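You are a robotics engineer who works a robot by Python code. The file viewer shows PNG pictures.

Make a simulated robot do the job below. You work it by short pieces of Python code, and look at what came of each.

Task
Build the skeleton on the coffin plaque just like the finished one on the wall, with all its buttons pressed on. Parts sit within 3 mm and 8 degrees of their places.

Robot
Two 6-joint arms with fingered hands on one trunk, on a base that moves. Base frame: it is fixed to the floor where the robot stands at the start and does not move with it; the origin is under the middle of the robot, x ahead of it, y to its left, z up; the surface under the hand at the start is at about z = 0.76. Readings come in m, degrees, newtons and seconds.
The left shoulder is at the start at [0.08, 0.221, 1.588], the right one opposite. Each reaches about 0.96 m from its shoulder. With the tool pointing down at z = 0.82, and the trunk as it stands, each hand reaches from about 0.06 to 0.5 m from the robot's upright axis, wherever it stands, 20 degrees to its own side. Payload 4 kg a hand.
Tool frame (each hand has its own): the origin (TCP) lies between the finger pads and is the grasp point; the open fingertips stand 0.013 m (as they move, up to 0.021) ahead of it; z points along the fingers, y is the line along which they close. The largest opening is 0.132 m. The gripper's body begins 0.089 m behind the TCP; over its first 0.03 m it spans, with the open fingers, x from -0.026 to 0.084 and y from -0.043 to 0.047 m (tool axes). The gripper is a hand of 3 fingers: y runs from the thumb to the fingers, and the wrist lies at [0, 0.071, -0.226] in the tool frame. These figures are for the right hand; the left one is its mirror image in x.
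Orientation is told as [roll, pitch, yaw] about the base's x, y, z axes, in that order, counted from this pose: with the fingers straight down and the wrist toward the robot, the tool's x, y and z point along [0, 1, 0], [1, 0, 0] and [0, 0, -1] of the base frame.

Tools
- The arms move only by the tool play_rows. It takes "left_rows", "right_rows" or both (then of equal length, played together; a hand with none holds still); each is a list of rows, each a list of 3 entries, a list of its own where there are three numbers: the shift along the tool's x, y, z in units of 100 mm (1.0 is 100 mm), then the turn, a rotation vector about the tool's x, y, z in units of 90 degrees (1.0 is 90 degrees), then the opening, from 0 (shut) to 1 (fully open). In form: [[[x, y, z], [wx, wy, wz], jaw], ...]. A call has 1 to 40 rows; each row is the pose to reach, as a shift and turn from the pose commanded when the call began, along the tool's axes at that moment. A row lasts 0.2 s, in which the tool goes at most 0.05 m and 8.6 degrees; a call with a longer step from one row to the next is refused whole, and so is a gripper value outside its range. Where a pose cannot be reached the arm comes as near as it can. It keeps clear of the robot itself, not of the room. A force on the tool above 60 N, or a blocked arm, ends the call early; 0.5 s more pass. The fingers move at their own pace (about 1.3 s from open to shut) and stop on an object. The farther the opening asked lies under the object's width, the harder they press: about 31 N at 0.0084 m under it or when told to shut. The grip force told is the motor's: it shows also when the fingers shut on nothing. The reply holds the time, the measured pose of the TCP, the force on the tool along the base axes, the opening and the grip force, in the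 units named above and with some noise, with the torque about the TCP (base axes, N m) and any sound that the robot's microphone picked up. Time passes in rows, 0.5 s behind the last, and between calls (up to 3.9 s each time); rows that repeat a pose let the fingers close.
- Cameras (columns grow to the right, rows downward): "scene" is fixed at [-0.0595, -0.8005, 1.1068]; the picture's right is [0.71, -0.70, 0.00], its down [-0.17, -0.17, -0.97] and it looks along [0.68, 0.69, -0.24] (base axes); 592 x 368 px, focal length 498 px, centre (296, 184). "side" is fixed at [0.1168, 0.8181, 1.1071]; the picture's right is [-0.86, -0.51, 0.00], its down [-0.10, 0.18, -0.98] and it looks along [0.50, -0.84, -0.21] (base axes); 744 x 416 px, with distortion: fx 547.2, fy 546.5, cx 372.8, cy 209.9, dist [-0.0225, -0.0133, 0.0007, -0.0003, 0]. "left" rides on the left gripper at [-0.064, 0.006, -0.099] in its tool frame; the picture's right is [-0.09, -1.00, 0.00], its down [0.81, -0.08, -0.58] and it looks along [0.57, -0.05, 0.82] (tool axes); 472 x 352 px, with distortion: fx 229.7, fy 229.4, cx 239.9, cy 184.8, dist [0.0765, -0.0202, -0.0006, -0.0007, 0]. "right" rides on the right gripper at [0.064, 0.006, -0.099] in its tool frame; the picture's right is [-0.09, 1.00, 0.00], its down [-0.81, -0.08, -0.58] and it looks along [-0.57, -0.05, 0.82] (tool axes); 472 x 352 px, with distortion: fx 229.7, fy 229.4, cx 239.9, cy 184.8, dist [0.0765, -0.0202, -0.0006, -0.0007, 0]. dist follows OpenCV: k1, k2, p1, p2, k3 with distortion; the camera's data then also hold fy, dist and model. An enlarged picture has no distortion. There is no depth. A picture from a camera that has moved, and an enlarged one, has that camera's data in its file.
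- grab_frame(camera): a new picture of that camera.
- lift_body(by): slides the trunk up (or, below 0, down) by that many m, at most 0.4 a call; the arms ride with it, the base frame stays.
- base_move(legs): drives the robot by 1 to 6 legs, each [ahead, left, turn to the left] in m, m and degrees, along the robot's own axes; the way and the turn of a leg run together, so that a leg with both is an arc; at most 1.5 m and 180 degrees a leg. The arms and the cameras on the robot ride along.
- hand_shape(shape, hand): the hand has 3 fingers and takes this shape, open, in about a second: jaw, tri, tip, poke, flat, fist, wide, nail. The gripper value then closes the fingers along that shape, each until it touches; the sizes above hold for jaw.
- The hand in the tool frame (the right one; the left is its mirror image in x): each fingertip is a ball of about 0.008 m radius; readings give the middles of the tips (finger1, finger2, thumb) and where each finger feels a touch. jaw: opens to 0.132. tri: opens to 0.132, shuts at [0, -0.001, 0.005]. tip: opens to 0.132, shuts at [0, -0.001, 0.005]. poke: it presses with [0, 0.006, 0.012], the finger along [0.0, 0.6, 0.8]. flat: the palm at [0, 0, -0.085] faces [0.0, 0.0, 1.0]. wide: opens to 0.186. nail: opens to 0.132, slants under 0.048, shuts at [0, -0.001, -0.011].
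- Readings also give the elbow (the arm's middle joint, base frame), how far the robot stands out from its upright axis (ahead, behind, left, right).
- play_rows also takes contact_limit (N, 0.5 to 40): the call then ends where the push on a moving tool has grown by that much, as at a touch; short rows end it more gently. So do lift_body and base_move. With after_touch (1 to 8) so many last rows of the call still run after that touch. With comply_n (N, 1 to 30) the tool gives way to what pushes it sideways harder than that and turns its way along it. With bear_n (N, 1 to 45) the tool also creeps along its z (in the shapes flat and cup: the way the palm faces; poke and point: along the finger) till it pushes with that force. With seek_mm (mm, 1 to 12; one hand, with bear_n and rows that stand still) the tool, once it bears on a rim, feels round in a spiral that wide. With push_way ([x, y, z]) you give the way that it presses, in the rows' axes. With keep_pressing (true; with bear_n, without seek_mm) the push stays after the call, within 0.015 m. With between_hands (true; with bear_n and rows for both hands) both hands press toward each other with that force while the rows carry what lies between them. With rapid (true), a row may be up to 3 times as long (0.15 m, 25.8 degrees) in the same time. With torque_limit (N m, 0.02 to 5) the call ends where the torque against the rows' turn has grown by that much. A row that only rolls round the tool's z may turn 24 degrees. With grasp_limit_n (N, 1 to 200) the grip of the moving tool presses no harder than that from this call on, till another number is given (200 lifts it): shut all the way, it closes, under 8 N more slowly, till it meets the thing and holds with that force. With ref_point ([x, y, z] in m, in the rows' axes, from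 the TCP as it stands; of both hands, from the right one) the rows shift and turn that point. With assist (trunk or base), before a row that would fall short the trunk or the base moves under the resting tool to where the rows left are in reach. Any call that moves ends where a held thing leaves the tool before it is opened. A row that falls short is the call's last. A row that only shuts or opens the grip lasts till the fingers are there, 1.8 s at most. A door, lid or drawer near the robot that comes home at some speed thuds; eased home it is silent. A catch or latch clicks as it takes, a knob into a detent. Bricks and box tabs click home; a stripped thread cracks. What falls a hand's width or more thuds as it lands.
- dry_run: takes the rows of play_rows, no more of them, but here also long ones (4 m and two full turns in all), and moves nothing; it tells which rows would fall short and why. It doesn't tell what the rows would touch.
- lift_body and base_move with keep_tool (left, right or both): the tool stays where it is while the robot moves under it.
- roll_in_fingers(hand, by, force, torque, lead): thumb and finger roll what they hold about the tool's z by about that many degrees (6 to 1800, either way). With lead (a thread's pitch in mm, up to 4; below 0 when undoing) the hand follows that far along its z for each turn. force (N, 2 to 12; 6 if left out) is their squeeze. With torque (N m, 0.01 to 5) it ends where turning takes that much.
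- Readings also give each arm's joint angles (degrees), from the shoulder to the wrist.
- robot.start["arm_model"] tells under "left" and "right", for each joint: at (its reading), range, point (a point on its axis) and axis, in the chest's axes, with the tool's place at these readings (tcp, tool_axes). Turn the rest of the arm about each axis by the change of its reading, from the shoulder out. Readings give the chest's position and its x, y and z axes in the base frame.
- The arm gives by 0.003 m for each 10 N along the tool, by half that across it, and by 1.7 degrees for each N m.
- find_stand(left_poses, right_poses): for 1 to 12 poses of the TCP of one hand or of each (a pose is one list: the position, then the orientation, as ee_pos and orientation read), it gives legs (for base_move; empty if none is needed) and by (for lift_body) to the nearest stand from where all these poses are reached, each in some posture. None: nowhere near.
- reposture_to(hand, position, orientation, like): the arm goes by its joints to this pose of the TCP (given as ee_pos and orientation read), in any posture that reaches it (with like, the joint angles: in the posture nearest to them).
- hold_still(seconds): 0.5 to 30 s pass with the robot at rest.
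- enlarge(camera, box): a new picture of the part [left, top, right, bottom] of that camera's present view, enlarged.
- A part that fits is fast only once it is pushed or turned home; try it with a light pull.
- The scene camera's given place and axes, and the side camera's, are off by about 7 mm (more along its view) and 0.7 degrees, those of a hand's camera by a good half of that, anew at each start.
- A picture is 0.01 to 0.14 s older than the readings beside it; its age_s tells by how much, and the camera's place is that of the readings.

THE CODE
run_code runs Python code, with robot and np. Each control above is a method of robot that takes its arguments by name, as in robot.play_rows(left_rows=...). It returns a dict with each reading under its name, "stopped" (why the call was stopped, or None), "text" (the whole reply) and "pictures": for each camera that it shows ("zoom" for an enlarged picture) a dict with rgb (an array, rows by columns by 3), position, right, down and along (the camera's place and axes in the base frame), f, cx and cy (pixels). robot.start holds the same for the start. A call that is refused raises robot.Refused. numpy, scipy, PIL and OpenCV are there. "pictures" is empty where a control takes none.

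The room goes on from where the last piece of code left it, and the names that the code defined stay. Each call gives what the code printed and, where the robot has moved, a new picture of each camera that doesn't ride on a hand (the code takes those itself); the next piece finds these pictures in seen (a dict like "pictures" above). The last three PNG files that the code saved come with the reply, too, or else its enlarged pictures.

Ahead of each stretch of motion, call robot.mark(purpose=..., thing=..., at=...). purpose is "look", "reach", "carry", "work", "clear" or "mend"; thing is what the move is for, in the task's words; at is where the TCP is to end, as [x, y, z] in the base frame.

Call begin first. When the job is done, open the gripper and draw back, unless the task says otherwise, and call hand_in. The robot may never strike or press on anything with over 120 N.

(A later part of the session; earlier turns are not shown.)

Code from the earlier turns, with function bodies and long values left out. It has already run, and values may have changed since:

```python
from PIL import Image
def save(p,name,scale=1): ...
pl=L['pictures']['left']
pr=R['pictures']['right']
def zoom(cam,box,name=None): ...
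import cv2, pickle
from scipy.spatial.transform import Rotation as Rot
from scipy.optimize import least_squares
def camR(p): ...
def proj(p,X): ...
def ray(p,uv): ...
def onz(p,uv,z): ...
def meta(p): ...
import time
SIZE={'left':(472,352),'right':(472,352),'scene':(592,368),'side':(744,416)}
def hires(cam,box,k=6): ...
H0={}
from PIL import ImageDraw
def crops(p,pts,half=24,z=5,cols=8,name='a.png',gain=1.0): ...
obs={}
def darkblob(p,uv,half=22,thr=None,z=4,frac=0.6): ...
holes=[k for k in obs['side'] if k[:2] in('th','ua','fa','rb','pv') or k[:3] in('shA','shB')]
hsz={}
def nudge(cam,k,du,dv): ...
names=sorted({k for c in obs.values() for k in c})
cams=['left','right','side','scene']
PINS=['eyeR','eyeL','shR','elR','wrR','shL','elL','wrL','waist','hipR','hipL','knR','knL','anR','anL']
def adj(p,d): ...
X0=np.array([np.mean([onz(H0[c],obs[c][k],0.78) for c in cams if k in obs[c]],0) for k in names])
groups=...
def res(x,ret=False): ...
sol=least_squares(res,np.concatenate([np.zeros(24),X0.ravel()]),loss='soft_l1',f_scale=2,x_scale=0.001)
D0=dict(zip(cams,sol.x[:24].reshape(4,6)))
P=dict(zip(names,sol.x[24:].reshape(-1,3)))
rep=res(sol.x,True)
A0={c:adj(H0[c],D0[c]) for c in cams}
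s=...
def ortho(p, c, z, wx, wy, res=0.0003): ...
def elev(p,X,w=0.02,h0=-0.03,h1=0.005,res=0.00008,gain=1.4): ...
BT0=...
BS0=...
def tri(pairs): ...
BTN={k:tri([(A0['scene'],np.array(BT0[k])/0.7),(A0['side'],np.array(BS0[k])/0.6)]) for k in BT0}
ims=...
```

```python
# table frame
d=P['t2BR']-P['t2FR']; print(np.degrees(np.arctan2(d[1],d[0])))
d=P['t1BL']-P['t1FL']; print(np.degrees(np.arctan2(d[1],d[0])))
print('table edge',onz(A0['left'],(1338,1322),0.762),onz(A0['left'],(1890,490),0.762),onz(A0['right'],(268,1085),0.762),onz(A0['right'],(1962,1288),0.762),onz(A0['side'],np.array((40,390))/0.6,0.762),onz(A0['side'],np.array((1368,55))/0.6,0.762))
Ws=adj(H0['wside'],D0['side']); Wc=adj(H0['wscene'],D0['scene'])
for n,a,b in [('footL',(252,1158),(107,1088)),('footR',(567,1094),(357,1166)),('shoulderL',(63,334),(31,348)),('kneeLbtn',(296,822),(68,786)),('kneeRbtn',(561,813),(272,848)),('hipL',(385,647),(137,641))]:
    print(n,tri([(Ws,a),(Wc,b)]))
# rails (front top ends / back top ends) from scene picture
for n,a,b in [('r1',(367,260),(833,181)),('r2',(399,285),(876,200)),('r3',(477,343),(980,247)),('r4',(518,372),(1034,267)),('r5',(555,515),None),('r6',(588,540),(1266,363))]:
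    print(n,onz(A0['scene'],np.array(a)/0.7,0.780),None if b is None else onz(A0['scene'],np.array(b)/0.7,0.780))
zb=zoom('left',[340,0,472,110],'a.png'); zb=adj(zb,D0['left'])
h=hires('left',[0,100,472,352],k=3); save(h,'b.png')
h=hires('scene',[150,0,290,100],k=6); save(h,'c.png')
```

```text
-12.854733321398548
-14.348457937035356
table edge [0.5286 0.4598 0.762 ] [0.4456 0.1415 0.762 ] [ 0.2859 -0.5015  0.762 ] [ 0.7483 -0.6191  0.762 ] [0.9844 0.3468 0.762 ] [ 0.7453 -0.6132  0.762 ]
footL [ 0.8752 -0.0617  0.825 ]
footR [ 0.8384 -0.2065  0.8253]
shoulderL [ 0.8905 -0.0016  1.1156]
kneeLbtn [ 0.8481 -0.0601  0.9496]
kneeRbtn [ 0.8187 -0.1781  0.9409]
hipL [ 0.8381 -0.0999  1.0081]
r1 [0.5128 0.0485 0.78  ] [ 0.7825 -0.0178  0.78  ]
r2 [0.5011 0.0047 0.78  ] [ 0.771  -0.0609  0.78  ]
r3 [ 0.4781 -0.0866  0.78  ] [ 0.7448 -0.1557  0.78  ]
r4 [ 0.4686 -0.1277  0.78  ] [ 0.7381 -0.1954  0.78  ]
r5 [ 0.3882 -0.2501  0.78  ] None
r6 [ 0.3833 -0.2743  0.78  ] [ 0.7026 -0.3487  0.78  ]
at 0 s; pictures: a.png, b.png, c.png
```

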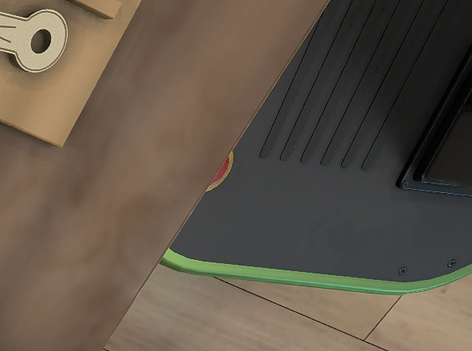

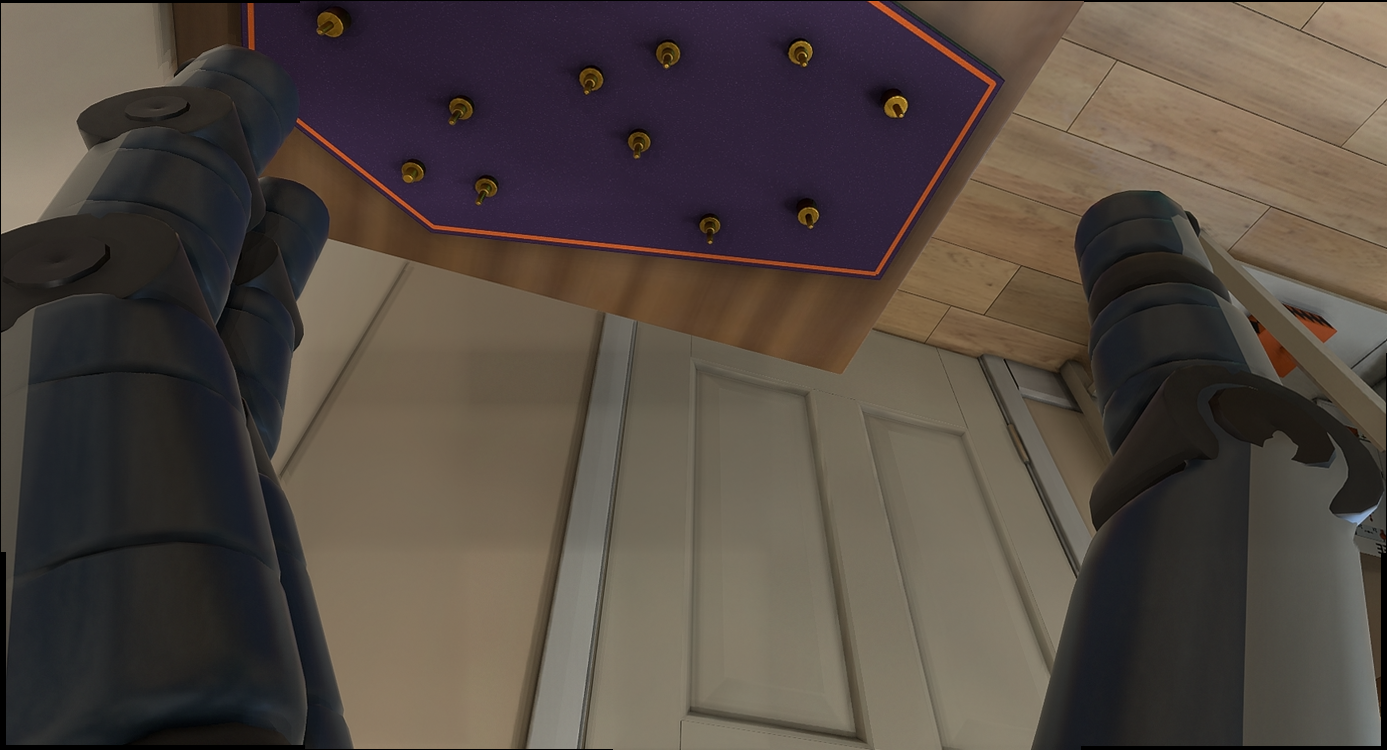

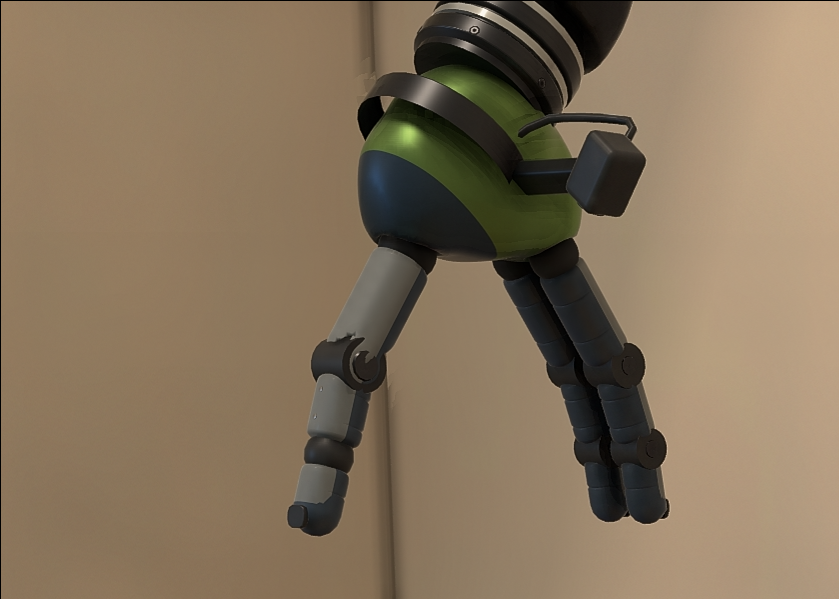

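```python
rim=[(160,258),(166,265),(190,274),(260,285),(330,292),(400,294),(440,288),(470,277)]
for z in (0.15,0.2,0.25,0.3,0.35):
    print(z,np.round(onz(zb,np.array(rim),z)[:,:2],3).tolist(),'col',onz(zb,(398,187),z)[:2],'stop',onz(zb,(205,165),z)[:2])
AM=robot.start['arm_model']
JI=[0,1,3,4,5,6]
def rodr(a,t):
    K=np.array([[0,-a[2],a[1]],[a[2],0,-a[0]],[-a[1],a[0],0]]); return np.eye(3)+np.sin(t)*K+(1-np.cos(t))*K@K
ARM={}
for h in AM:
    m=AM[h]; ax=np.array(m['axis'])[JI]; ax/=np.linalg.norm(ax,axis=1)[:,None]
    Rt=np.array(m['tool_axes']).T; u,s,vt=np.linalg.svd(Rt)
    ARM[h]=dict(q0=np.array(m['at'])[JI],rng=np.array(m['range'])[JI],pt=np.array(m['point'])[JI],ax=ax,tcp=np.array(m['tcp']),R=u@vt)
def fk(h,q,full=False):
    a=ARM[h]; R=np.eye(3); t=np.zeros(3); pts=[];axs=[]
    for i in range(6):
        pts.append(R@a['pt'][i]+t); axs.append(R@a['ax'][i])
        Ri=rodr(a['ax'][i],np.radians(q[i]-a['q0'][i])); t=t+R@(a['pt'][i]-Ri@a['pt'][i]); R=R@Ri
    p=R@a['tcp']+t; Rt=R@a['R']
    return (p,Rt,np.array(pts),np.array(axs)) if full else (p,Rt)
R0=np.array([[0,1,0],[1,0,0],[0,0,-1.]]).T
def Rrpy(rpy): return Rot.from_euler('xyz',rpy,degrees=True).as_matrix()@R0
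def Ryaw(y): return Rrpy([0,0,y])
def ik(h,p,R,q,it=40):
    q=np.array(q,float)
    for _ in range(it):
        pp,RR,pts,axs=fk(h,q,True)
        e=np.r_[p-pp,0.3*Rot.from_matrix(R@RR.T).as_rotvec()]
        if np.linalg.norm(e)<1e-5: break
        J=np.vstack([np.cross(axs,pp-pts).T,0.3*axs.T])
        dq=np.degrees(J.T@np.linalg.solve(J@J.T+1e-5*np.eye(6),e))
        q+=dq*min(1,20/np.abs(dq).max()); q[2]=max(q[2],0.5)
    return q,np.linalg.norm(e)
for h in ARM:
    p,R,pts,axs=fk(h,ARM[h]['q0'],True); print(h,np.linalg.norm(pts[2]-pts[1]),np.linalg.norm(pts[4]-pts[2]),R.T@(pts[4]-p),R.T@axs[5])
    p,R,pts,axs=fk(h,[0,0,0,0,0,0],True); print(pts,axs,p,R)
```

```text
0.15 [[0.105, 0.24], [0.094, 0.247], [0.059, 0.255], [-0.034, 0.259], [-0.127, 0.259], [-0.216, 0.253], [-0.262, 0.242], [-0.291, 0.226]] col [-0.14    0.1384] stop [0.0962 0.1373]
0.2 [[0.133, 0.232], [0.122, 0.239], [0.09, 0.246], [0.001, 0.25], [-0.087, 0.25], [-0.172, 0.245], [-0.216, 0.234], [-0.243, 0.218]] col [-0.0998  0.1353] stop [0.1247 0.1343]
0.25 [[0.161, 0.224], [0.151, 0.23], [0.12, 0.237], [0.036, 0.241], [-0.048, 0.241], [-0.128, 0.236], [-0.169, 0.225], [-0.195, 0.211]] col [-0.0596  0.1323] stop [0.1532 0.1313]
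0.3 [[0.189, 0.216], [0.18, 0.222], [0.15, 0.228], [0.07, 0.232], [-0.008, 0.232], [-0.084, 0.227], [-0.123, 0.217], [-0.148, 0.204]] col [-0.0194  0.1292] stop [0.1816 0.1283]
0.35 [[0.217, 0.208], [0.208, 0.213], [0.181, 0.219], [0.105, 0.223], [0.031, 0.223], [-0.04, 0.218], [-0.077, 0.209], [-0.1, 0.196]] col [0.0208 0.1262] stop [0.2101 0.1253]
left 0.3769605417016481 0.3441111157751228 [-0.0001  0.0706 -0.2256] [ 0.0001  0.6427 -0.7661]
[[ 0.0737  0.222   0.1039]
 [ 0.074   0.2219  0.0003]
 [ 0.1134  0.2216 -0.3746]
 [ 0.0758  0.2215 -0.4842]
 [ 0.0767  0.2214 -0.7167]
 [ 0.0769  0.2214 -0.7867]] [[-0.0037  0.0007  1.    ]
 [ 0.     -1.      0.0006]
 [ 0.     -1.      0.0006]
 [-0.0037  0.0007  1.    ]
 [ 0.0001 -1.      0.0007]
 [-0.0036  0.0007  1.    ]] [ 0.1683  0.2213 -0.9346] [[-0.0001  0.7638  0.6455]
 [ 1.      0.0005 -0.0004]
 [-0.0006  0.6455 -0.7638]]
right 0.37695365762915733 0.34412278332013996 [-0.0001  0.0707 -0.2256] [ 0.     -0.6428  0.766 ]
[[ 0.0737 -0.2197  0.1042]
 [ 0.074  -0.2198  0.0006]
 [ 0.1134 -0.22   -0.3743]
 [ 0.0759 -0.2201 -0.4839]
 [ 0.0768 -0.2203 -0.7165]
 [ 0.077  -0.2203 -0.7865]] [[ 0.0037 -0.0007 -1.    ]
 [ 0.     -1.      0.0006]
 [ 0.     -1.      0.0006]
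 [ 0.0038 -0.0007 -1.    ]
 [ 0.0001 -1.      0.0007]
 [ 0.0038 -0.0007 -1.    ]] [ 0.1684 -0.2204 -0.9344] [[-0.      0.7636  0.6457]
 [ 1.      0.0005 -0.0006]
 [-0.0007  0.6457 -0.7636]]
at 0 s; pictures: none, as the robot has not moved
```

```python
NW=np.array([np.cos(np.radians(-14.1)),np.sin(np.radians(-14.1)),0]); TW=np.array([-NW[1],NW[0],0])
def az(d): return np.degrees(np.arctan2(d[1],d[0]))
def wrap(a): return (a+180)%360-180
# fast analytic IK (elbow-down/out), tool vertical; returns joint angles approx
def aik(h,p,psi,base,zc):
    sg=1 if h=='left' else -1
    bx,by,hd=base; c,s=np.cos(np.radians(hd)),np.sin(np.radians(hd))
    sh=np.array([bx+0.078*c-sg*0.221*s,by+0.078*s+sg*0.221*c,zc])
    u=np.array([np.cos(np.radians(psi)),np.sin(np.radians(psi)),0])
    w=p+0.0706*u+[0,0,0.2256]; d=w-sh; r=np.hypot(d[0],d[1]); D=np.hypot(r,d[2]); a,b=0.377,0.3441
    if D>=a+b-1e-4: return None
    phi=az(d); el=np.arctan2(d[2],r); A=np.arccos((a*a+D*D-b*b)/(2*a*D)); B=np.arccos((b*b+D*D-a*a)/(2*b*D))
    q2=np.degrees(el-A)+90-6.0; q4=np.degrees(A+B)+12.1
    fe=el+B-np.radians(-6.1)
    er=np.array([np.cos(np.radians(phi)),np.sin(np.radians(phi)),0]); et=np.array([-er[1],er[0],0])
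    f=np.cos(fe)*er+np.sin(fe)*np.array([0,0,1.]); up=np.cross(f,et)
    g=-0.6428*u+np.array([0,0,-0.766])
    q6=-np.degrees(np.arccos(f@g)); q5=np.degrees(np.arctan2(g@et,-g@up))
    n=np.cross(f,g); n/=np.linalg.norm(n); x=np.array([-u[1],u[0],0])
    q7=np.degrees(np.arctan2(np.cross(n,x)@(-g),n@x))
    return dict(q1=wrap(phi-hd),q2=q2,q4=q4,q5=q5,q6=q6,q7=q7,D=D,w=w,elbow=sh+a*(np.cos(el-A)*er+np.sin(el-A)*np.array([0,0,1.])))
print(aik('left',np.array([0.6645,0.1423,1.0573]),0,(0,0,0),1.5876)); print(aik('right',np.array([0.5663,-0.3781,0.9673]),0,(0,0,0),1.5876))
def wallgap(h,p,psi):
    sg=-1 if h=='left' else 1
    u=np.array([np.cos(np.radians(psi)),np.sin(np.radians(psi)),0]); x=np.array([-u[1],u[0],0])
    g=1
    for c,r in ((p+0.071*u+[0,0,0.226],0.055),(p+sg*0.068*x+[0,0,0.11],0.022),(p+[0,0,0.12],0.05)):
        lim=0.833 if -0.06-r<c@TW<0.215+r else 0.872
        g=min(g,lim-c@NW-r)
    return g
def margin(h,p,psi,base,zc):
    m=1e9
    for dz in (0,0.05):
        r=aik(h,p+[0,0,dz],psi,base,zc)
        if r is None: return -50,0
        m=min(m,(0.715-r['D'])*600,115+r['q6'],-r['q6']-12,172-abs(r['q7']),107-abs(r['q1']),147-r['q4'])
    return min(m,wallgap(h,p,psi)*1000),r['q7']
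def mid(a,b,z): m=(P[a]+P[b])/2; m[2]=z; return m
def bone(a,b,A,B,sym):
    o=[]
    for s in (90,-90):
        o.append((mid(a,b,0.785),az(P[b]-P[a])+s,mid(A,B,0.797),az(P[B]-P[A])+s))
        if sym: o.append((mid(a,b,0.785),az(P[b]-P[a])+s,mid(A,B,0.797),az(P[B]-P[A])-s))
    return o
def ctr(ks,z): m=np.mean([P[k] for k in ks],0); m[2]=z; return m
T={}
for n,s,ds,sym in (('th',('thA','thB'),(('hipL','knL'),('hipR','knR')),1),('ua',('uaA','uaB'),(('shL','elL'),('shR','elR')),1),('fa',('faA','faB'),(('elL','wrL'),('elR','wrR')),0),('sh',('shA','shB'),(('knL','anL'),('knR','anR')),0)):
    for a in s:
        for A,B in ds: T[a,A]=bone(a+'0',a+'1',A,B,sym)
T['rb',0]=[(ctr(['rbA','rbB','rbW'],0.785),az(P['rbA']-P['rbB'])+s,ctr(['shL','shR','waist'],0.79),az(P['shL']-P['shR'])+s) for s in (0,180)]
T['pv',0]=[(ctr(['pvA','pvB','pvW'],0.785),az(P['pvB']-P['pvA'])+s,ctr(['hipL','hipR','waist'],0.8),az(P['hipL']-P['hipR'])+s) for s in (0,180)]
T['sk',0]=[(ctr(['skA','skB'],0.785),az(P['skA']-P['skB'])+s,ctr(['eyeL','eyeR'],0.8),az(P['eyeL']-P['eyeR'])+s) for s in (0,180)]
def evalstand(h,base,zc,verbose=False):
    out={}
    for k,o in T.items():
        best=(-99,)
        for p0,y0,p1,y1 in o:
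            m0,a0=margin(h,p0,y0,base,zc); m1,a1=margin(h,p1,y1,base,zc)
            c=(round(min(m0,m1),1),round(wrap(y0)),round(wrap(y1)),round(a1-a0))
            if c[0]>best[0]: best=c
        out[k]=best
    for k,p in list(BTN.items())+[(k,P[k]) for k in PINS if k[:2] not in('an','wr')]:
        out[k]=max((round(margin(h,p,y,base,zc)[0],1),y) for y in range(-180,180,15))
    return out
def score(o):
    s={}
    for n,(a,b),(A,B) in (('th',('thA','thB'),('hipL','hipR')),('ua',('uaA','uaB'),('shL','shR')),('fa',('faA','faB'),('elL','elR')),('sh',('shA','shB'),('knL','knR'))):
        s[n]=max(min(o[a,A][0],o[b,B][0]),min(o[a,B][0],o[b,A][0]))
    for k in ('rb','pv','sk'): s[k]=o[k,0][0]
    s['bt']=min(o[k][0] for k in o if isinstance(k,str))
    return s
t0=time.time()
for h in ('left','right'):
    rs=[]
    for hr in ((0,-14,-30) if h=='left' else (0,14,30)):
      for t in ((-0.3,-0.22,-0.14,-0.06) if h=='left' else (0.14,0.22,0.3,0.38)):
        for zc in (1.15,1.25,1.35):
            n=0.11-0.03*abs(np.sin(np.radians(2*hr))); b=n*NW+t*TW
            s=score(evalstand(h,(b[0],b[1],-14.1+hr),zc)); rs.append((min(s.values()),sum(np.minimum(list(s.values()),10)),hr,t,zc,s))
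    rs.sort(key=lambda r:-r[1])
    for r in rs[:6]: print(h,r[2:5],{k:float(v) for k,v in r[5].items()})
print(time.time()-t0)
```

```text
None
{'q1': np.float64(-15.700028038753317), 'q2': np.float64(37.181645651090896), 'q4': np.float64(38.54455074617408), 'q5': np.float64(-10.999156113144126), 'q6': np.float64(-114.25839954980701), 'q7': np.float64(16.716737311327513), 'D': np.float64(0.7020240095609266), 'w': array([ 0.6369, -0.3781,  1.1929]), 'elbow': array([ 0.3264, -0.2908,  1.3127])}
left (-30, -0.14, 1.35) {'th': -6.4, 'ua': 4.7, 'fa': 1.1, 'sh': -13.1, 'rb': -3.6, 'pv': 7.1, 'sk': -18.4, 'bt': 16.9}
left (-30, -0.06, 1.35) {'th': -6.0, 'ua': 7.3, 'fa': -7.4, 'sh': -18.6, 'rb': -6.1, 'pv': -2.4, 'sk': -0.8, 'bt': 21.3}
left (0, -0.22, 1.25) {'th': -1.5, 'ua': -3.8, 'fa': -4.5, 'sh': -19.3, 'rb': -8.3, 'pv': 11.3, 'sk': -24.3, 'bt': 10.0}
left (0, -0.14, 1.35) {'th': -7.7, 'ua': 7.0, 'fa': -1.5, 'sh': -12.5, 'rb': 2.7, 'pv': 7.0, 'sk': -50.0, 'bt': 5.5}
left (-14, -0.14, 1.35) {'th': -5.1, 'ua': 4.4, 'fa': 0.6, 'sh': -14.0, 'rb': -1.5, 'pv': 5.9, 'sk': -50.0, 'bt': 22.0}
left (0, -0.06, 1.25) {'th': -8.0, 'ua': -2.4, 'fa': -10.1, 'sh': -28.7, 'rb': -7.3, 'pv': -1.6, 'sk': 0.2, 'bt': 3.4}
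right (14, 0.22, 1.35) {'th': -1.9, 'ua': 4.5, 'fa': 2.4, 'sh': -12.0, 'rb': -1.5, 'pv': 9.6, 'sk': -11.1, 'bt': 15.9}
right (30, 0.14, 1.35) {'th': -7.8, 'ua': 7.3, 'fa': 3.0, 'sh': -11.2, 'rb': -3.6, 'pv': 10.8, 'sk': -20.5, 'bt': 16.2}
right (30, 0.3, 1.35) {'th': 1.5, 'ua': 4.6, 'fa': -6.0, 'sh': -20.4, 'rb': -5.4, 'pv': -7.2, 'sk': 1.0, 'bt': 14.1}
right (30, 0.22, 1.35) {'th': -6.6, 'ua': 4.7, 'fa': -2.6, 'sh': -17.0, 'rb': -5.9, 'pv': 0.2, 'sk': -11.9, 'bt': 18.9}
right (0, 0.22, 1.25) {'th': -1.6, 'ua': -3.6, 'fa': -4.4, 'sh': -19.2, 'rb': -8.2, 'pv': 11.5, 'sk': -24.5, 'bt': 9.8}
right (0, 0.3, 1.35) {'th': -7.9, 'ua': 7.2, 'fa': -1.1, 'sh': -12.4, 'rb': 2.7, 'pv': 7.2, 'sk': -50.0, 'bt': 6.0}
21.13592553138733
at 0 s; pictures: none, as the robot has not moved
```

```python
print('shelf',onz(A0['side'],np.array((1850,648))/0.6,0.45),onz(A0['side'],np.array((1850,648))/0.6,0.40), onz(A0['scene'],np.array((104,645))/0.7,0.40), onz(A0['scene'],np.array((104,645))/0.7,0.30))
def marginv(h,p,psi,bx,by,hd,zc):
    sg=1 if h=='left' else -1
    c,s=np.cos(np.radians(hd)),np.sin(np.radians(hd))
    sx=bx+0.078*c-sg*0.221*s; sy=by+0.078*s+sg*0.221*c
    ux,uy=np.cos(np.radians(psi)),np.sin(np.radians(psi)); m=1e9; a,b=0.377,0.3441
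    for dz in (0.04,0):
        dx=p[0]+0.0706*ux-sx; dy=p[1]+0.0706*uy-sy; dzz=p[2]+dz+0.2256-zc
        r=np.hypot(dx,dy); D=np.hypot(r,dzz); Dc=np.minimum(D,a+b-1e-4)
        phi=np.arctan2(dy,dx); el=np.arctan2(dzz,r); B=np.arccos((b*b+Dc*Dc-a*a)/(2*b*Dc)); fe=el+B+np.radians(6.1)
        rel=np.radians(psi)-phi
        gr=-0.6428*np.cos(rel); gt=-0.6428*np.sin(rel); gz=-0.766
        q6=np.degrees(np.arccos(np.cos(fe)*gr+np.sin(fe)*gz))
        nr=-np.sin(fe)*gt; nt=np.sin(fe)*gr-np.cos(fe)*gz; nz=np.cos(fe)*gt
        xr,xt=-np.sin(rel),np.cos(rel)
        cr,ct,cz=-nz*xt,nz*xr,nr*xt-nt*xr
        q7=np.degrees(np.arctan2(-(cr*gr+ct*gt+cz*gz),nr*xr+nt*xt))
        m=np.minimum(m,np.minimum.reduce([(0.715-D)*600,115-q6,q6-15,172-np.abs(q7),100-np.abs(wrap(np.degrees(phi)-hd))]))
    return np.minimum(m,wallgap(h,p,psi)*1000),q7
ZC=np.arange(1.15,1.56,0.025)
def evalv(h,bx,by,hd):
    out={}
    for k,o in T.items():
        out[k]=np.array([np.minimum(marginv(h,p0,y0,bx,by,hd,ZC)[0],marginv(h,p1,y1,bx,by,hd,ZC)[0]) for p0,y0,p1,y1 in o])
    return out
def sc(o):
    f=lambda k:o[k].max(); s={}
    for n,(a,b),(A,B) in (('th',('thA','thB'),('hipL','hipR')),('ua',('uaA','uaB'),('shL','shR')),('fa',('faA','faB'),('elL','elR')),('sh',('shA','shB'),('knL','knR'))):
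        s[n]=max(min(f((a,A)),f((b,B))),min(f((a,B)),f((b,A))))
    for k in ('rb','pv','sk'): s[k]=f((k,0))
    return {k:round(float(v),1) for k,v in s.items()}
for n in (0.12,0.17,0.22):
  for mode in ('left','right','both'):
    rs=[]
    for hr in (-20,0,14):
        for t in np.arange(-0.3,0.42,0.04):
            b=n*NW+t*TW
            if mode=='both':
                l=evalv('left',b[0],b[1],-14.1+hr); r=evalv('right',b[0],b[1],-14.1+hr); o={k:np.maximum(l[k],r[k]) for k in l}
            else: o=evalv(mode,b[0],b[1],-14.1+hr)
            s=sc(o); rs.append((np.minimum(list(s.values()),8).sum(),hr,round(t,2),s))
    rs.sort(key=lambda r:-r[0])
    for r in rs[:2]: print(n,mode,r[1],float(r[2]),r[3])
```

```text
shelf [ 0.3072 -0.4208  0.45  ] [ 0.3219 -0.5148  0.4   ] [0.5544 0.4543 0.4   ] [0.6408 0.6327 0.3   ]
Traceback (most recent call last):
  File "code14", line 41, in <module>
    else: o=evalv(mode,b[0],b[1],-14.1+hr)
            ~~~~~^^^^^^^^^^^^^^^^^^^^^^^^^
  File "code14", line 25, in evalv
    out[k]=np.array([np.minimum(marginv(h,p0,y0,bx,by,hd,ZC)[0],marginv(h,p1,y1,bx,by,hd,ZC)[0]) for p0,y0,p1,y1 in o])
                                ~~~~~~~^^^^^^^^^^^^^^^^^^^^^
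  File "code14", line 19, in marginv
    m=np.minimum(m,np.minimum.reduce([(0.715-D)*600,115-q6,q6-15,172-np.abs(q7),100-np.abs(wrap(np.degrees(phi)-hd))]))
                   ~~~~~~~~~~~~~~~~~^^^^^^^^^^^^^^^^^^^^^^^^^^^^^^^^^^^^^^^^^^^^^^^^^^^^^^^^^^^^^^^^^^^^^^^^^^^^^^^^^^
ValueError: setting an array element with a sequence. The requested array has an inhomogeneous shape after 1 dimensions. The detected shape was (5,) + inhomogeneous part.
at 0 s; pictures: none, as the robot has not moved
```

```python
def marginv(h,p,psi,bx,by,hd,zc,det=False):
    sg=1 if h=='left' else -1
    c,s=np.cos(np.radians(hd)),np.sin(np.radians(hd))
    sx=bx+0.078*c-sg*0.221*s; sy=by+0.078*s+sg*0.221*c
    ux,uy=np.cos(np.radians(psi)),np.sin(np.radians(psi)); m=1e9; a,b=0.377,0.3441
    for dz in (0.04,0):
        dx=p[0]+0.0706*ux-sx; dy=p[1]+0.0706*uy-sy; dzz=p[2]+dz+0.2256-zc
        r=np.hypot(dx,dy); D=np.hypot(r,dzz); Dc=np.minimum(D,a+b-1e-4)
        phi=np.arctan2(dy,dx); el=np.arctan2(dzz,r); B=np.arccos((b*b+Dc*Dc-a*a)/(2*b*Dc)); fe=el+B+np.radians(6.1)
        rel=np.radians(psi)-phi
        gr=-0.6428*np.cos(rel); gt=-0.6428*np.sin(rel); gz=-0.766
        q6=np.degrees(np.arccos(np.cos(fe)*gr+np.sin(fe)*gz))
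        nr=-np.sin(fe)*gt; nt=np.sin(fe)*gr-np.cos(fe)*gz; nz=np.cos(fe)*gt
        xr,xt=-np.sin(rel),np.cos(rel)
        cr,ct,cz=-nz*xt,nz*xr,nr*xt-nt*xr
        q7=np.degrees(np.arctan2(-(cr*gr+ct*gt+cz*gz),nr*xr+nt*xt))
        for v in ((0.715-D)*600,115-q6,q6-15,172-np.abs(q7),100-np.abs(wrap(np.degrees(phi)-hd))): m=np.minimum(m,v)
    if det: return dict(D=round(float(D),3),q6=round(float(q6)),q7=round(float(q7)),rel=round(float(wrap(np.degrees(rel)))),wall=round(wallgap(h,p,psi)*1000))
    return np.minimum(m,wallgap(h,p,psi)*1000),q7
for n in (0.12,0.17,0.22):
  for mode in ('left','right','both'):
    rs=[]
    for hr in (-20,0,14):
        for t in np.arange(-0.3,0.42,0.04):
            b=n*NW+t*TW
            if mode=='both':
                l=evalv('left',b[0],b[1],-14.1+hr); r=evalv('right',b[0],b[1],-14.1+hr); o={k:np.maximum(l[k],r[k]) for k in l}
            else: o=evalv(mode,b[0],b[1],-14.1+hr)
            s=sc(o); rs.append((np.minimum(list(s.values()),8).sum(),hr,round(t,2),s))
    rs.sort(key=lambda r:-r[0])
    for r in rs[:2]: print(n,mode,r[1],float(r[2]),r[3])
```

```text
0.12 left -20 -0.02 {'th': 10.1, 'ua': 10.3, 'fa': 18.1, 'sh': 11.0, 'rb': 10.7, 'pv': -2.4, 'sk': 1.9}
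0.12 left 0 -0.06 {'th': 7.4, 'ua': 3.2, 'fa': 5.7, 'sh': 13.4, 'rb': 7.2, 'pv': 4.2, 'sk': 1.9}
0.12 right 14 0.34 {'th': 7.7, 'ua': 11.4, 'fa': 9.2, 'sh': 10.3, 'rb': 9.1, 'pv': -1.1, 'sk': 4.5}
0.12 right 14 0.38 {'th': 14.3, 'ua': 5.8, 'fa': 20.3, 'sh': 13.1, 'rb': 8.7, 'pv': -6.0, 'sk': 7.2}
0.12 both 0 0.38 {'th': 7.0, 'ua': 31.1, 'fa': 23.0, 'sh': 13.2, 'rb': 7.3, 'pv': 4.5, 'sk': 2.7}
0.12 both 14 0.22 {'th': 8.7, 'ua': 20.1, 'fa': 16.7, 'sh': 8.8, 'rb': 11.3, 'pv': 14.4, 'sk': -3.0}
0.17 left -20 0.02 {'th': 15.7, 'ua': 10.2, 'fa': 21.3, 'sh': 14.3, 'rb': 10.3, 'pv': 9.1, 'sk': 1.9}
0.17 left -20 -0.02 {'th': 7.0, 'ua': 15.5, 'fa': 19.0, 'sh': 10.7, 'rb': 9.8, 'pv': 4.6, 'sk': 1.9}
0.17 right 14 0.38 {'th': 15.5, 'ua': 11.0, 'fa': 21.6, 'sh': 12.7, 'rb': 11.8, 'pv': 3.1, 'sk': 7.9}
0.17 right 14 0.34 {'th': 7.7, 'ua': 16.0, 'fa': 16.3, 'sh': 9.4, 'rb': 9.3, 'pv': 0.9, 'sk': 7.2}
0.17 both 14 0.38 {'th': 16.0, 'ua': 33.1, 'fa': 21.6, 'sh': 12.7, 'rb': 11.8, 'pv': 3.1, 'sk': 7.9}
0.17 both -20 0.02 {'th': 15.7, 'ua': 10.2, 'fa': 21.3, 'sh': 14.3, 'rb': 10.3, 'pv': 9.1, 'sk': 1.9}
0.22 left -20 0.06 {'th': 15.8, 'ua': 9.1, 'fa': 22.0, 'sh': 13.6, 'rb': 11.5, 'pv': 17.9, 'sk': 1.9}
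0.22 left -20 0.02 {'th': 4.6, 'ua': 17.1, 'fa': 18.5, 'sh': 11.2, 'rb': 10.7, 'pv': 17.0, 'sk': 1.9}
0.22 right 14 0.38 {'th': 5.5, 'ua': 16.6, 'fa': 18.4, 'sh': 13.1, 'rb': 11.6, 'pv': 12.4, 'sk': 8.7}
0.22 right 14 0.34 {'th': 1.8, 'ua': 21.6, 'fa': 16.8, 'sh': 9.4, 'rb': 11.5, 'pv': 9.8, 'sk': 8.5}
0.22 both 14 0.34 {'th': 11.1, 'ua': 38.1, 'fa': 18.7, 'sh': 12.7, 'rb': 11.5, 'pv': 9.8, 'sk': 8.5}
0.22 both 14 0.38 {'th': 18.9, 'ua': 36.8, 'fa': 18.4, 'sh': 13.1, 'rb': 11.6, 'pv': 12.4, 'sk': 8.7}
at 0 s; pictures: none, as the robot has not moved
```

```python
def addopts():
    T['pv',0]=[(ctr(['pvA','pvB','pvW'],0.785),az(P['pvB']-P['pvA'])+s,ctr(['hipL','hipR','waist'],0.8),az(P['hipL']-P['hipR'])+s) for s in (0,90,180,270)]
    T['sk',0]=[(ctr(['skA','skB'],0.785),az(P['skA']-P['skB'])+s,ctr(['eyeL','eyeR'],0.8),az(P['eyeL']-P['eyeR'])+s) for s in (0,-20,20,90,160,180,200,270)]
addopts()
def listing(n,t,hr):
    b=n*NW+t*TW; hd=-14.1+hr; print('STAND',b,hd)
    o=evalv('left',b[0],b[1],hd)
    for k in T:
        for i,(p0,y0,p1,y1) in enumerate(T[k]):
            m=o[k][i]
            if m.max()>2:
                ok=ZC[m>3]; zc=ZC[m.argmax()]
                a=marginv('left',p0,y0,b[0],b[1],hd,zc,True); c=marginv('left',p1,y1,b[0],b[1],hd,zc,True)
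                print(k,i,'m',round(m.max(),1),'zc',round(zc,3),(round(ok.min(),3),round(ok.max(),3)) if len(ok) else None,'yaw',round(wrap(y0)),round(wrap(y1)),'rel',a['rel'],c['rel'],'D',a['D'],c['D'],'q6',a['q6'],c['q6'],'wall',a['wall'],c['wall'])
listing(0.135,-0.03,-18)
def ortho2(p,c,z,azim,wx,wy,res=0.0002,grid=0.01):
    # picture up = azimuth azim
    u=np.array([np.cos(np.radians(azim)),np.sin(np.radians(azim)),0]); l=np.array([-u[1],u[0],0])
    a=wx/2-np.arange(int(wx/res))*res; b=wy/2-np.arange(int(wy/res))*res
    G=np.array([c[0],c[1],z])+a[:,None,None]*u+b[None,:,None]*l
    uv=proj(p,G).astype(np.float32); im=cv2.remap(p['rgb'],uv[...,0],uv[...,1],cv2.INTER_CUBIC)
    if grid:
        ov=im.copy()
        for g in np.arange(-20,21)*grid:
            col=(255,0,0) if abs(g)<1e-9 else (0,200,255)
            y=int(round((wx/2-g)/res)); x=int(round((wy/2-g)/res))
            cv2.line(ov,(0,y),(im.shape[1],y),col,1); cv2.line(ov,(x,0),(x,im.shape[0]),col,1)
        im=cv2.addWeighted(im,0.6,ov,0.4,0)
    return im
ims=[ortho2(A0['scene'],(P['rbA']+P['rbB'])/2-0.025*np.array([np.cos(np.radians(-12.8)),np.sin(np.radians(-12.8)),0]),0.7861,az(P['rbA']-P['rbB'])-90,0.12,0.12),
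ortho2(A0['right'],(P['pvA']+P['pvB'])/2,0.7782,az(P['pvB']-P['pvA'])-90,0.12,0.10),
ortho2(A0['right'],(P['skA']+P['skB'])/2,0.7782,az(P['skA']-P['skB'])-90,0.12,0.08)]
save(np.hstack(ims),'a.png')
ims=[ortho2(A0['scene'],(P[k+'0']+P[k+'1'])/2,(P[k+'0'][2]+P[k+'1'][2])/2,az(P[k+'1']-P[k+'0']),0.14,0.06) for k in ('uaB','faA','faB','shB')]+[ortho2(A0['side'],(P[k+'0']+P[k+'1'])/2,(P[k+'0'][2]+P[k+'1'][2])/2,az(P[k+'1']-P[k+'0']),0.14,0.06) for k in ('thA','uaA')]
save(np.hstack(ims),'b.png')
```

```text
STAND [ 0.1236 -0.062   0.    ] -32.1
('thA', 'hipL') 0 m 13.7 zc 1.55 (np.float64(1.375), np.float64(1.55)) yaw 85 -139 rel 75 -166 D 0.607 0.632 q6 82 32 wall 200 242
('thA', 'hipL') 3 m 13.7 zc 1.55 (np.float64(1.375), np.float64(1.55)) yaw -95 -139 rel -75 -166 D 0.607 0.632 q6 82 32 wall 223 242
('thA', 'hipR') 0 m 27.4 zc 1.55 (np.float64(1.375), np.float64(1.55)) yaw 85 -84 rel 75 -92 D 0.607 0.632 q6 82 73 wall 200 217
('thA', 'hipR') 1 m 20.5 zc 1.55 (np.float64(1.425), np.float64(1.55)) yaw 85 96 rel 75 66 D 0.607 0.651 q6 82 88 wall 200 211
('thA', 'hipR') 2 m 20.5 zc 1.55 (np.float64(1.425), np.float64(1.55)) yaw -95 96 rel -75 66 D 0.607 0.651 q6 82 88 wall 223 211
('thA', 'hipR') 3 m 27.6 zc 1.55 (np.float64(1.375), np.float64(1.55)) yaw -95 -84 rel -75 -92 D 0.607 0.632 q6 82 73 wall 223 217
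('thB', 'hipL') 0 m 10.7 zc 1.55 (np.float64(1.35), np.float64(1.55)) yaw 165 -139 rel -169 -166 D 0.678 0.632 q6 26 32 wall 33 242
('thB', 'hipR') 0 m 10.7 zc 1.55 (np.float64(1.35), np.float64(1.55)) yaw 165 -84 rel -169 -92 D 0.678 0.632 q6 26 73 wall 33 217
('thB', 'hipR') 1 m 10.7 zc 1.55 (np.float64(1.425), np.float64(1.55)) yaw 165 96 rel -169 66 D 0.678 0.651 q6 26 88 wall 33 211
('uaA', 'shL') 0 m 11.9 zc 1.525 (np.float64(1.325), np.float64(1.55)) yaw 85 -169 rel 83 167 D 0.649 0.675 q6 80 31 wall 75 122
('uaA', 'shL') 3 m 11.9 zc 1.525 (np.float64(1.375), np.float64(1.55)) yaw -95 -169 rel -76 167 D 0.654 0.675 q6 83 31 wall 98 122
('uaA', 'shR') 0 m 8.2 zc 1.5 (np.float64(1.475), np.float64(1.525)) yaw 85 -44 rel 83 -46 D 0.629 0.692 q6 83 99 wall 75 58
('uaA', 'shR') 1 m 29.4 zc 1.525 (np.float64(1.325), np.float64(1.55)) yaw 85 136 rel 83 120 D 0.649 0.652 q6 80 58 wall 75 118
('uaA', 'shR') 2 m 25.5 zc 1.525 (np.float64(1.375), np.float64(1.55)) yaw -95 136 rel -76 120 D 0.654 0.652 q6 83 58 wall 98 118
('uaA', 'shR') 3 m 8.2 zc 1.5 (np.float64(1.475), np.float64(1.525)) yaw -95 -44 rel -76 -46 D 0.634 0.692 q6 87 99 wall 98 58
('uaB', 'shL') 0 m 11.9 zc 1.525 (np.float64(1.275), np.float64(1.55)) yaw 75 -169 rel 98 167 D 0.613 0.675 q6 72 31 wall 136 122
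('uaB', 'shL') 3 m 11.9 zc 1.525 (np.float64(1.45), np.float64(1.55)) yaw -105 -169 rel -61 167 D 0.639 0.675 q6 93 31 wall 172 122
('uaB', 'shR') 0 m 8.2 zc 1.5 (np.float64(1.475), np.float64(1.525)) yaw 75 -44 rel 98 -46 D 0.592 0.692 q6 75 99 wall 136 58
('uaB', 'shR') 1 m 37.7 zc 1.525 (np.float64(1.275), np.float64(1.55)) yaw 75 136 rel 98 120 D 0.613 0.652 q6 72 58 wall 136 118
('uaB', 'shR') 2 m 19.3 zc 1.55 (np.float64(1.45), np.float64(1.55)) yaw -105 136 rel -61 120 D 0.66 0.672 q6 89 54 wall 172 118
('uaB', 'shR') 3 m 8.2 zc 1.5 (np.float64(1.475), np.float64(1.525)) yaw -105 -44 rel -61 -46 D 0.619 0.692 q6 97 99 wall 172 58
('faA', 'elL') 1 m 15.3 zc 1.475 (np.float64(1.2), np.float64(1.5)) yaw 151 -99 rel -163 -116 D 0.513 0.682 q6 41 62 wall 251 100
('faA', 'elR') 1 m 18.0 zc 1.525 (np.float64(1.425), np.float64(1.55)) yaw 151 81 rel -163 65 D 0.559 0.667 q6 33 90 wall 251 120
('faB', 'elL') 0 m 2.7 zc 1.425 None yaw -100 81 rel -57 52 D 0.636 0.71 q6 106 98 wall 81 72
('faB', 'elL') 1 m 31.7 zc 1.425 (np.float64(1.2), np.float64(1.5)) yaw 80 -99 rel 107 -116 D 0.591 0.649 q6 78 70 wall 51 100
('faB', 'elR') 0 m 14.1 zc 1.5 (np.float64(1.45), np.float64(1.525)) yaw -100 -99 rel -57 -97 D 0.687 0.622 q6 93 76 wall 81 109
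('faB', 'elR') 1 m 18.0 zc 1.525 (np.float64(1.425), np.float64(1.55)) yaw 80 81 rel 107 65 D 0.665 0.667 q6 64 90 wall 51 120
('shA', 'knL') 0 m 10.5 zc 1.55 (np.float64(1.525), np.float64(1.55)) yaw 34 -74 rel 44 -99 D 0.638 0.641 q6 98 68 wall 160 258
('shA', 'knL') 1 m 18.6 zc 1.55 (np.float64(1.45), np.float64(1.55)) yaw -146 106 rel -114 61 D 0.598 0.669 q6 58 89 wall 213 268
('shA', 'knR') 0 m 10.5 zc 1.55 (np.float64(1.525), np.float64(1.55)) yaw 34 -112 rel 44 -127 D 0.638 0.585 q6 98 51 wall 160 311
('shA', 'knR') 1 m 4.9 zc 1.55 (np.float64(1.55), np.float64(1.55)) yaw -146 68 rel -114 35 D 0.598 0.637 q6 58 103 wall 213 272
('shB', 'knL') 0 m 7.0 zc 1.525 (np.float64(1.525), np.float64(1.525)) yaw -55 -74 rel -31 -99 D 0.701 0.621 q6 98 72 wall 30 258
('shB', 'knL') 1 m 18.6 zc 1.55 (np.float64(1.45), np.float64(1.55)) yaw 125 106 rel 137 61 D 0.65 0.669 q6 43 89 wall 73 268
('shB', 'knR') 0 m 7.0 zc 1.525 (np.float64(1.525), np.float64(1.525)) yaw -55 -112 rel -31 -127 D 0.701 0.563 q6 98 54 wall 30 311
('shB', 'knR') 1 m 4.9 zc 1.55 (np.float64(1.55), np.float64(1.55)) yaw 125 68 rel 137 35 D 0.65 0.637 q6 43 103 wall 73 272
('rb', 0) 0 m 9.8 zc 1.475 (np.float64(1.45), np.float64(1.5)) yaw 77 76 rel 120 53 D 0.676 0.69 q6 58 98 wall 71 93
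('rb', 0) 1 m 3.1 zc 1.425 (np.float64(1.425), np.float64(1.425)) yaw -103 -104 rel -47 -112 D 0.71 0.604 q6 99 75 wall 107 128
('pv', 0) 1 m 25.2 zc 1.475 (np.float64(1.3), np.float64(1.525)) yaw 19 166 rel 83 139 D 0.663 0.578 q6 84 56 wall 236 201
('pv', 0) 3 m 3.7 zc 1.525 (np.float64(1.525), np.float64(1.525)) yaw -161 -14 rel -80 -30 D 0.701 0.691 q6 76 102 wall 301 125
('sk', 0) 2 m 5.8 zc 1.325 (np.float64(1.3), np.float64(1.425)) yaw 166 96 rel -129 77 D 0.643 0.642 q6 71 103 wall 119 6
('sk', 0) 3 m 2.8 zc 1.3 None yaw -124 166 rel -58 151 D 0.704 0.565 q6 106 72 wall 119 42
at 0 s; pictures: a.png, b.png
```

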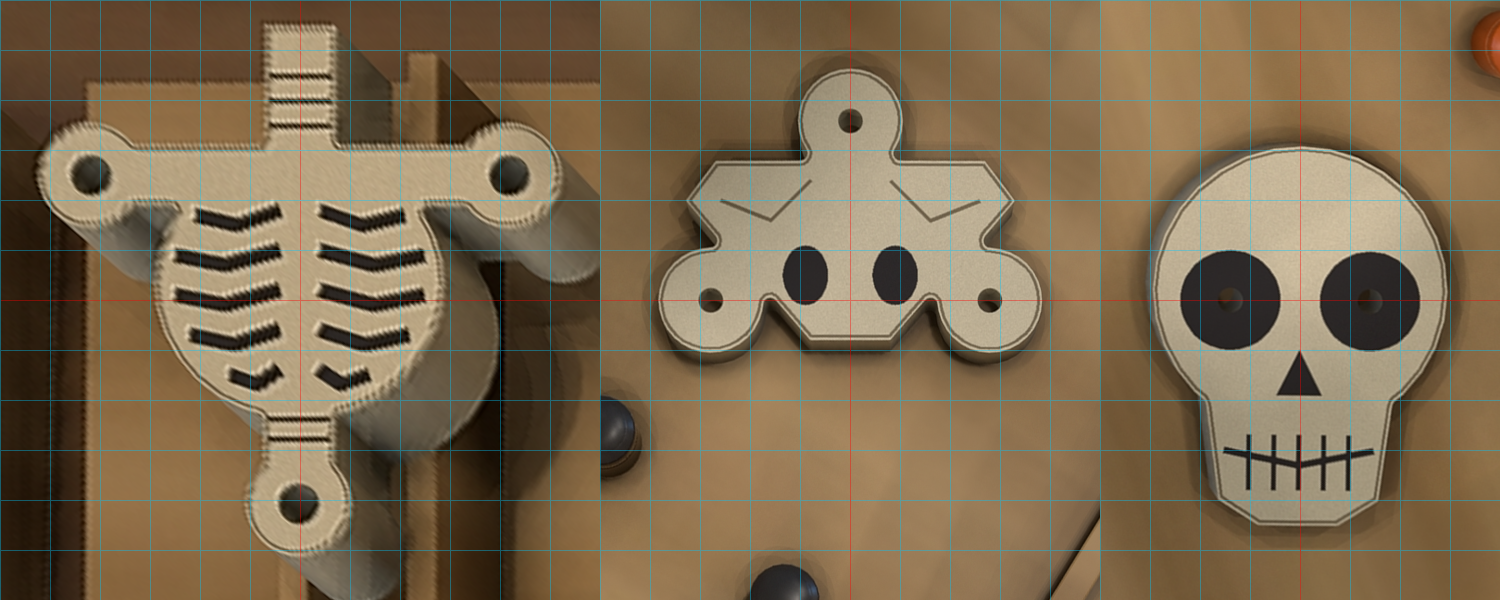

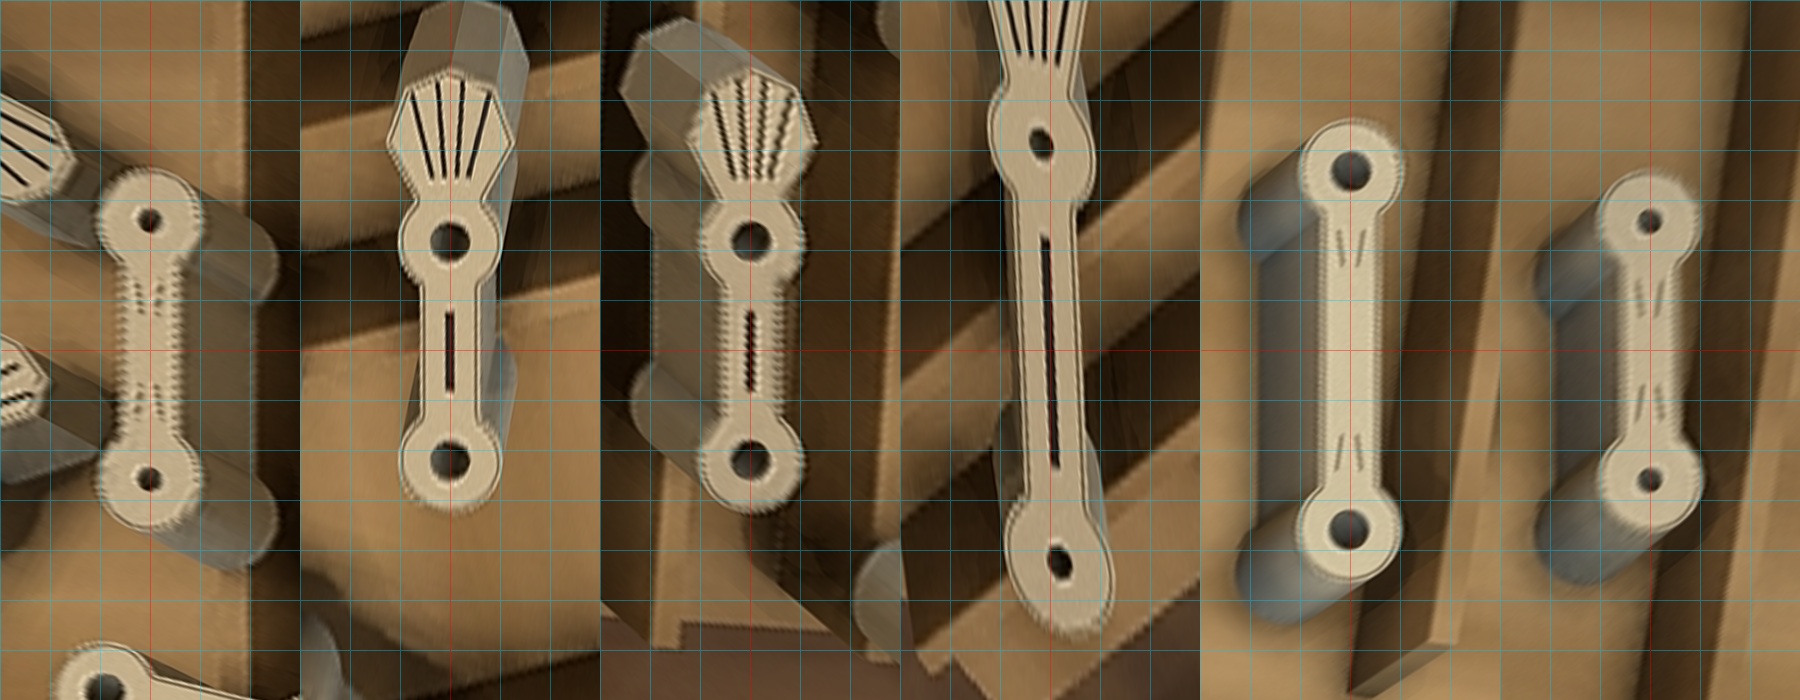

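```python
def pose(r,h='left'): return np.array(r[h+'_ee_pos'],float),Rrpy(r[h+'_orientation'])
def tips(r,h='left'):
    p,R=pose(r,h); return p+np.array(r[h+'_fingertips'])@R.T
def view_at(cam,X,D=None,k=6):
    p0=robot.start['pictures'][cam] if cam in('scene','side') else robot.grab_frame(camera=cam)['pictures'][cam]
    u,v=proj(adj(p0,D0[cam]),X); W,H=SIZE[cam]; tw,th=W/k,H/k
    x=float(np.clip(u-tw/2,0,W-tw)); y=float(np.clip(v-th/2,0,H-th))
    q=zoom(cam,[x,y,x+tw,y+th]); return adj(q,D0[cam] if D is None else D)
def drawballs(p,Xs,r=0.008,z=3,half=45,gain=1.6):
    out=[]
    for X in Xs:
        u,v=proj(p,X); S=2*half*z
        M=np.array([[z,0,S/2-z*u],[0,z,S/2-z*v]],float)
        c=np.clip(cv2.warpAffine(p['rgb'],M,(S,S),flags=cv2.INTER_CUBIC).astype(float)*gain,0,255).astype(np.uint8)
        s=p['f']/((X-p['position'])@p['along'])*z
        cv2.circle(c,(S//2,S//2),int(round(r*s)),(255,255,0),1); cv2.putText(c,'%.1f px/mm'%(s/1000),(3,12),0,0.45,(0,255,255))
        out.append(c)
    return np.hstack(out)
rows=[]
for h in ('left','right'):
    tp=tips(robot.start,h); row=[]
    for cam in ('side','scene'):
        row.append(np.hstack([drawballs(view_at(cam,X),[X],half=50) for X in tp]))
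    rows.append(np.hstack(row))
save(np.vstack(rows),'a.png')
```

```text
at 0 s; pictures: a.png
```

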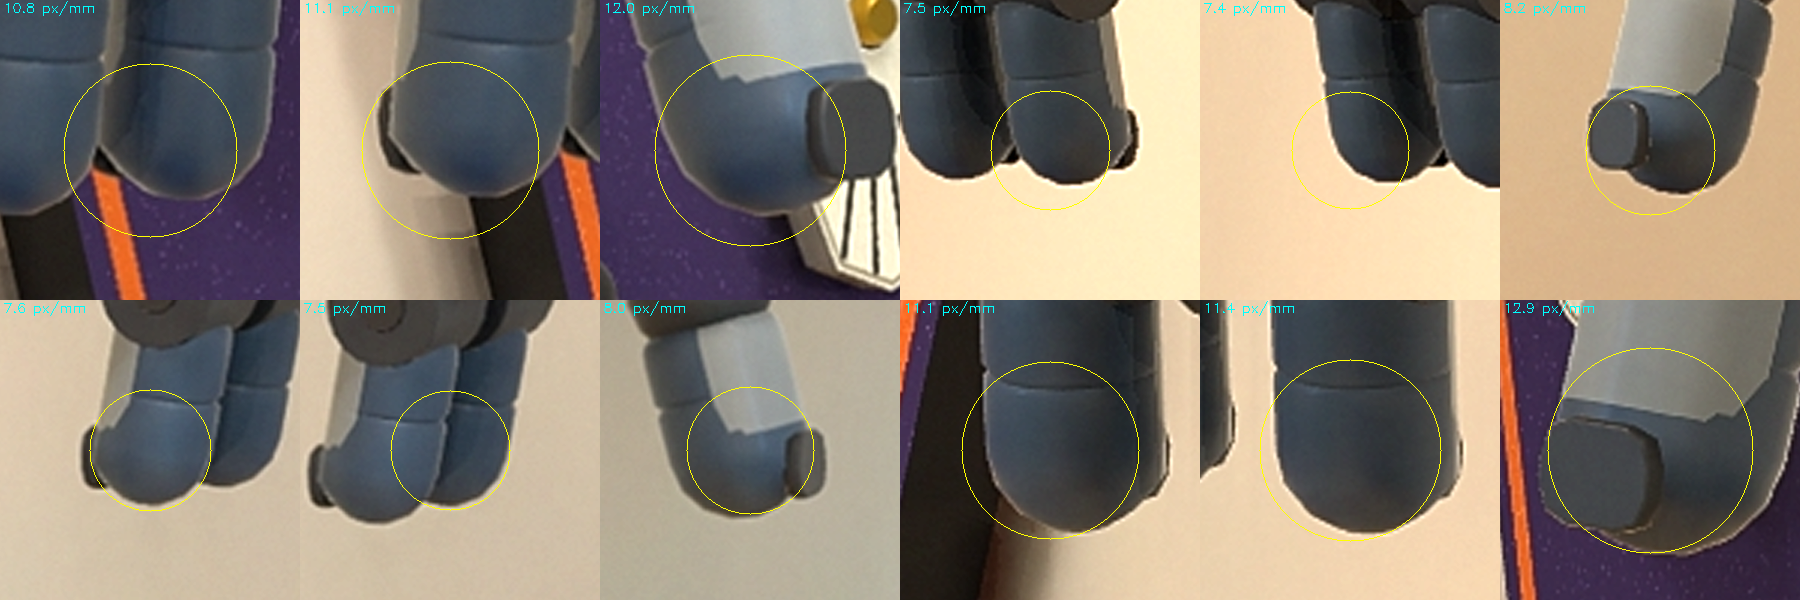

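```python
D0z=dict(D0)
tp=tips(robot.start,'left'); p,R=pose(robot.start)
print(R.T@(pl['position']-p), camR(pl)@R)
p,R=pose(robot.start,'right'); print(R.T@(pr['position']-p), camR(pr)@R)
def sil(p,X,r=0.008,n=72):
    d=X-p['position']; L=np.linalg.norm(d); d/=L; a=np.cross(d,[0.3,0.5,0.1]); a/=np.linalg.norm(a); b=np.cross(d,a)
    t=np.linspace(0,2*np.pi,n); rr=r*np.sqrt(1-(r/L)**2)
    return proj(p,X-d*r*r/L+rr*(np.outer(np.cos(t),a)+np.outer(np.sin(t),b)))
def gain(im,g): return np.clip(np.asarray(im).astype(float)*g,0,255).astype(np.uint8)
def poly(im,uv,col=(255,255,0),closed=False): cv2.polylines(im,[np.round(uv*16).astype(np.int32)],closed,col,1,cv2.LINE_AA,4)
h=hires('left',[0,100,472,260],k=3); im=gain(h['rgb'],1.7)
for X in tp: poly(im,sil(h,X))
save(im,'a.png')
```

```text
[-0.0655  0.0063 -0.1008] [[-0.093  -0.9957  0.0003]
 [ 0.8145 -0.0762 -0.5752]
 [ 0.5727 -0.0532  0.818 ]]
[ 0.065   0.0074 -0.0978] [[-0.0942  0.9956  0.0003]
 [-0.8139 -0.0768 -0.5758]
 [-0.5732 -0.0545  0.8176]]
at 0 s; pictures: a.png
```

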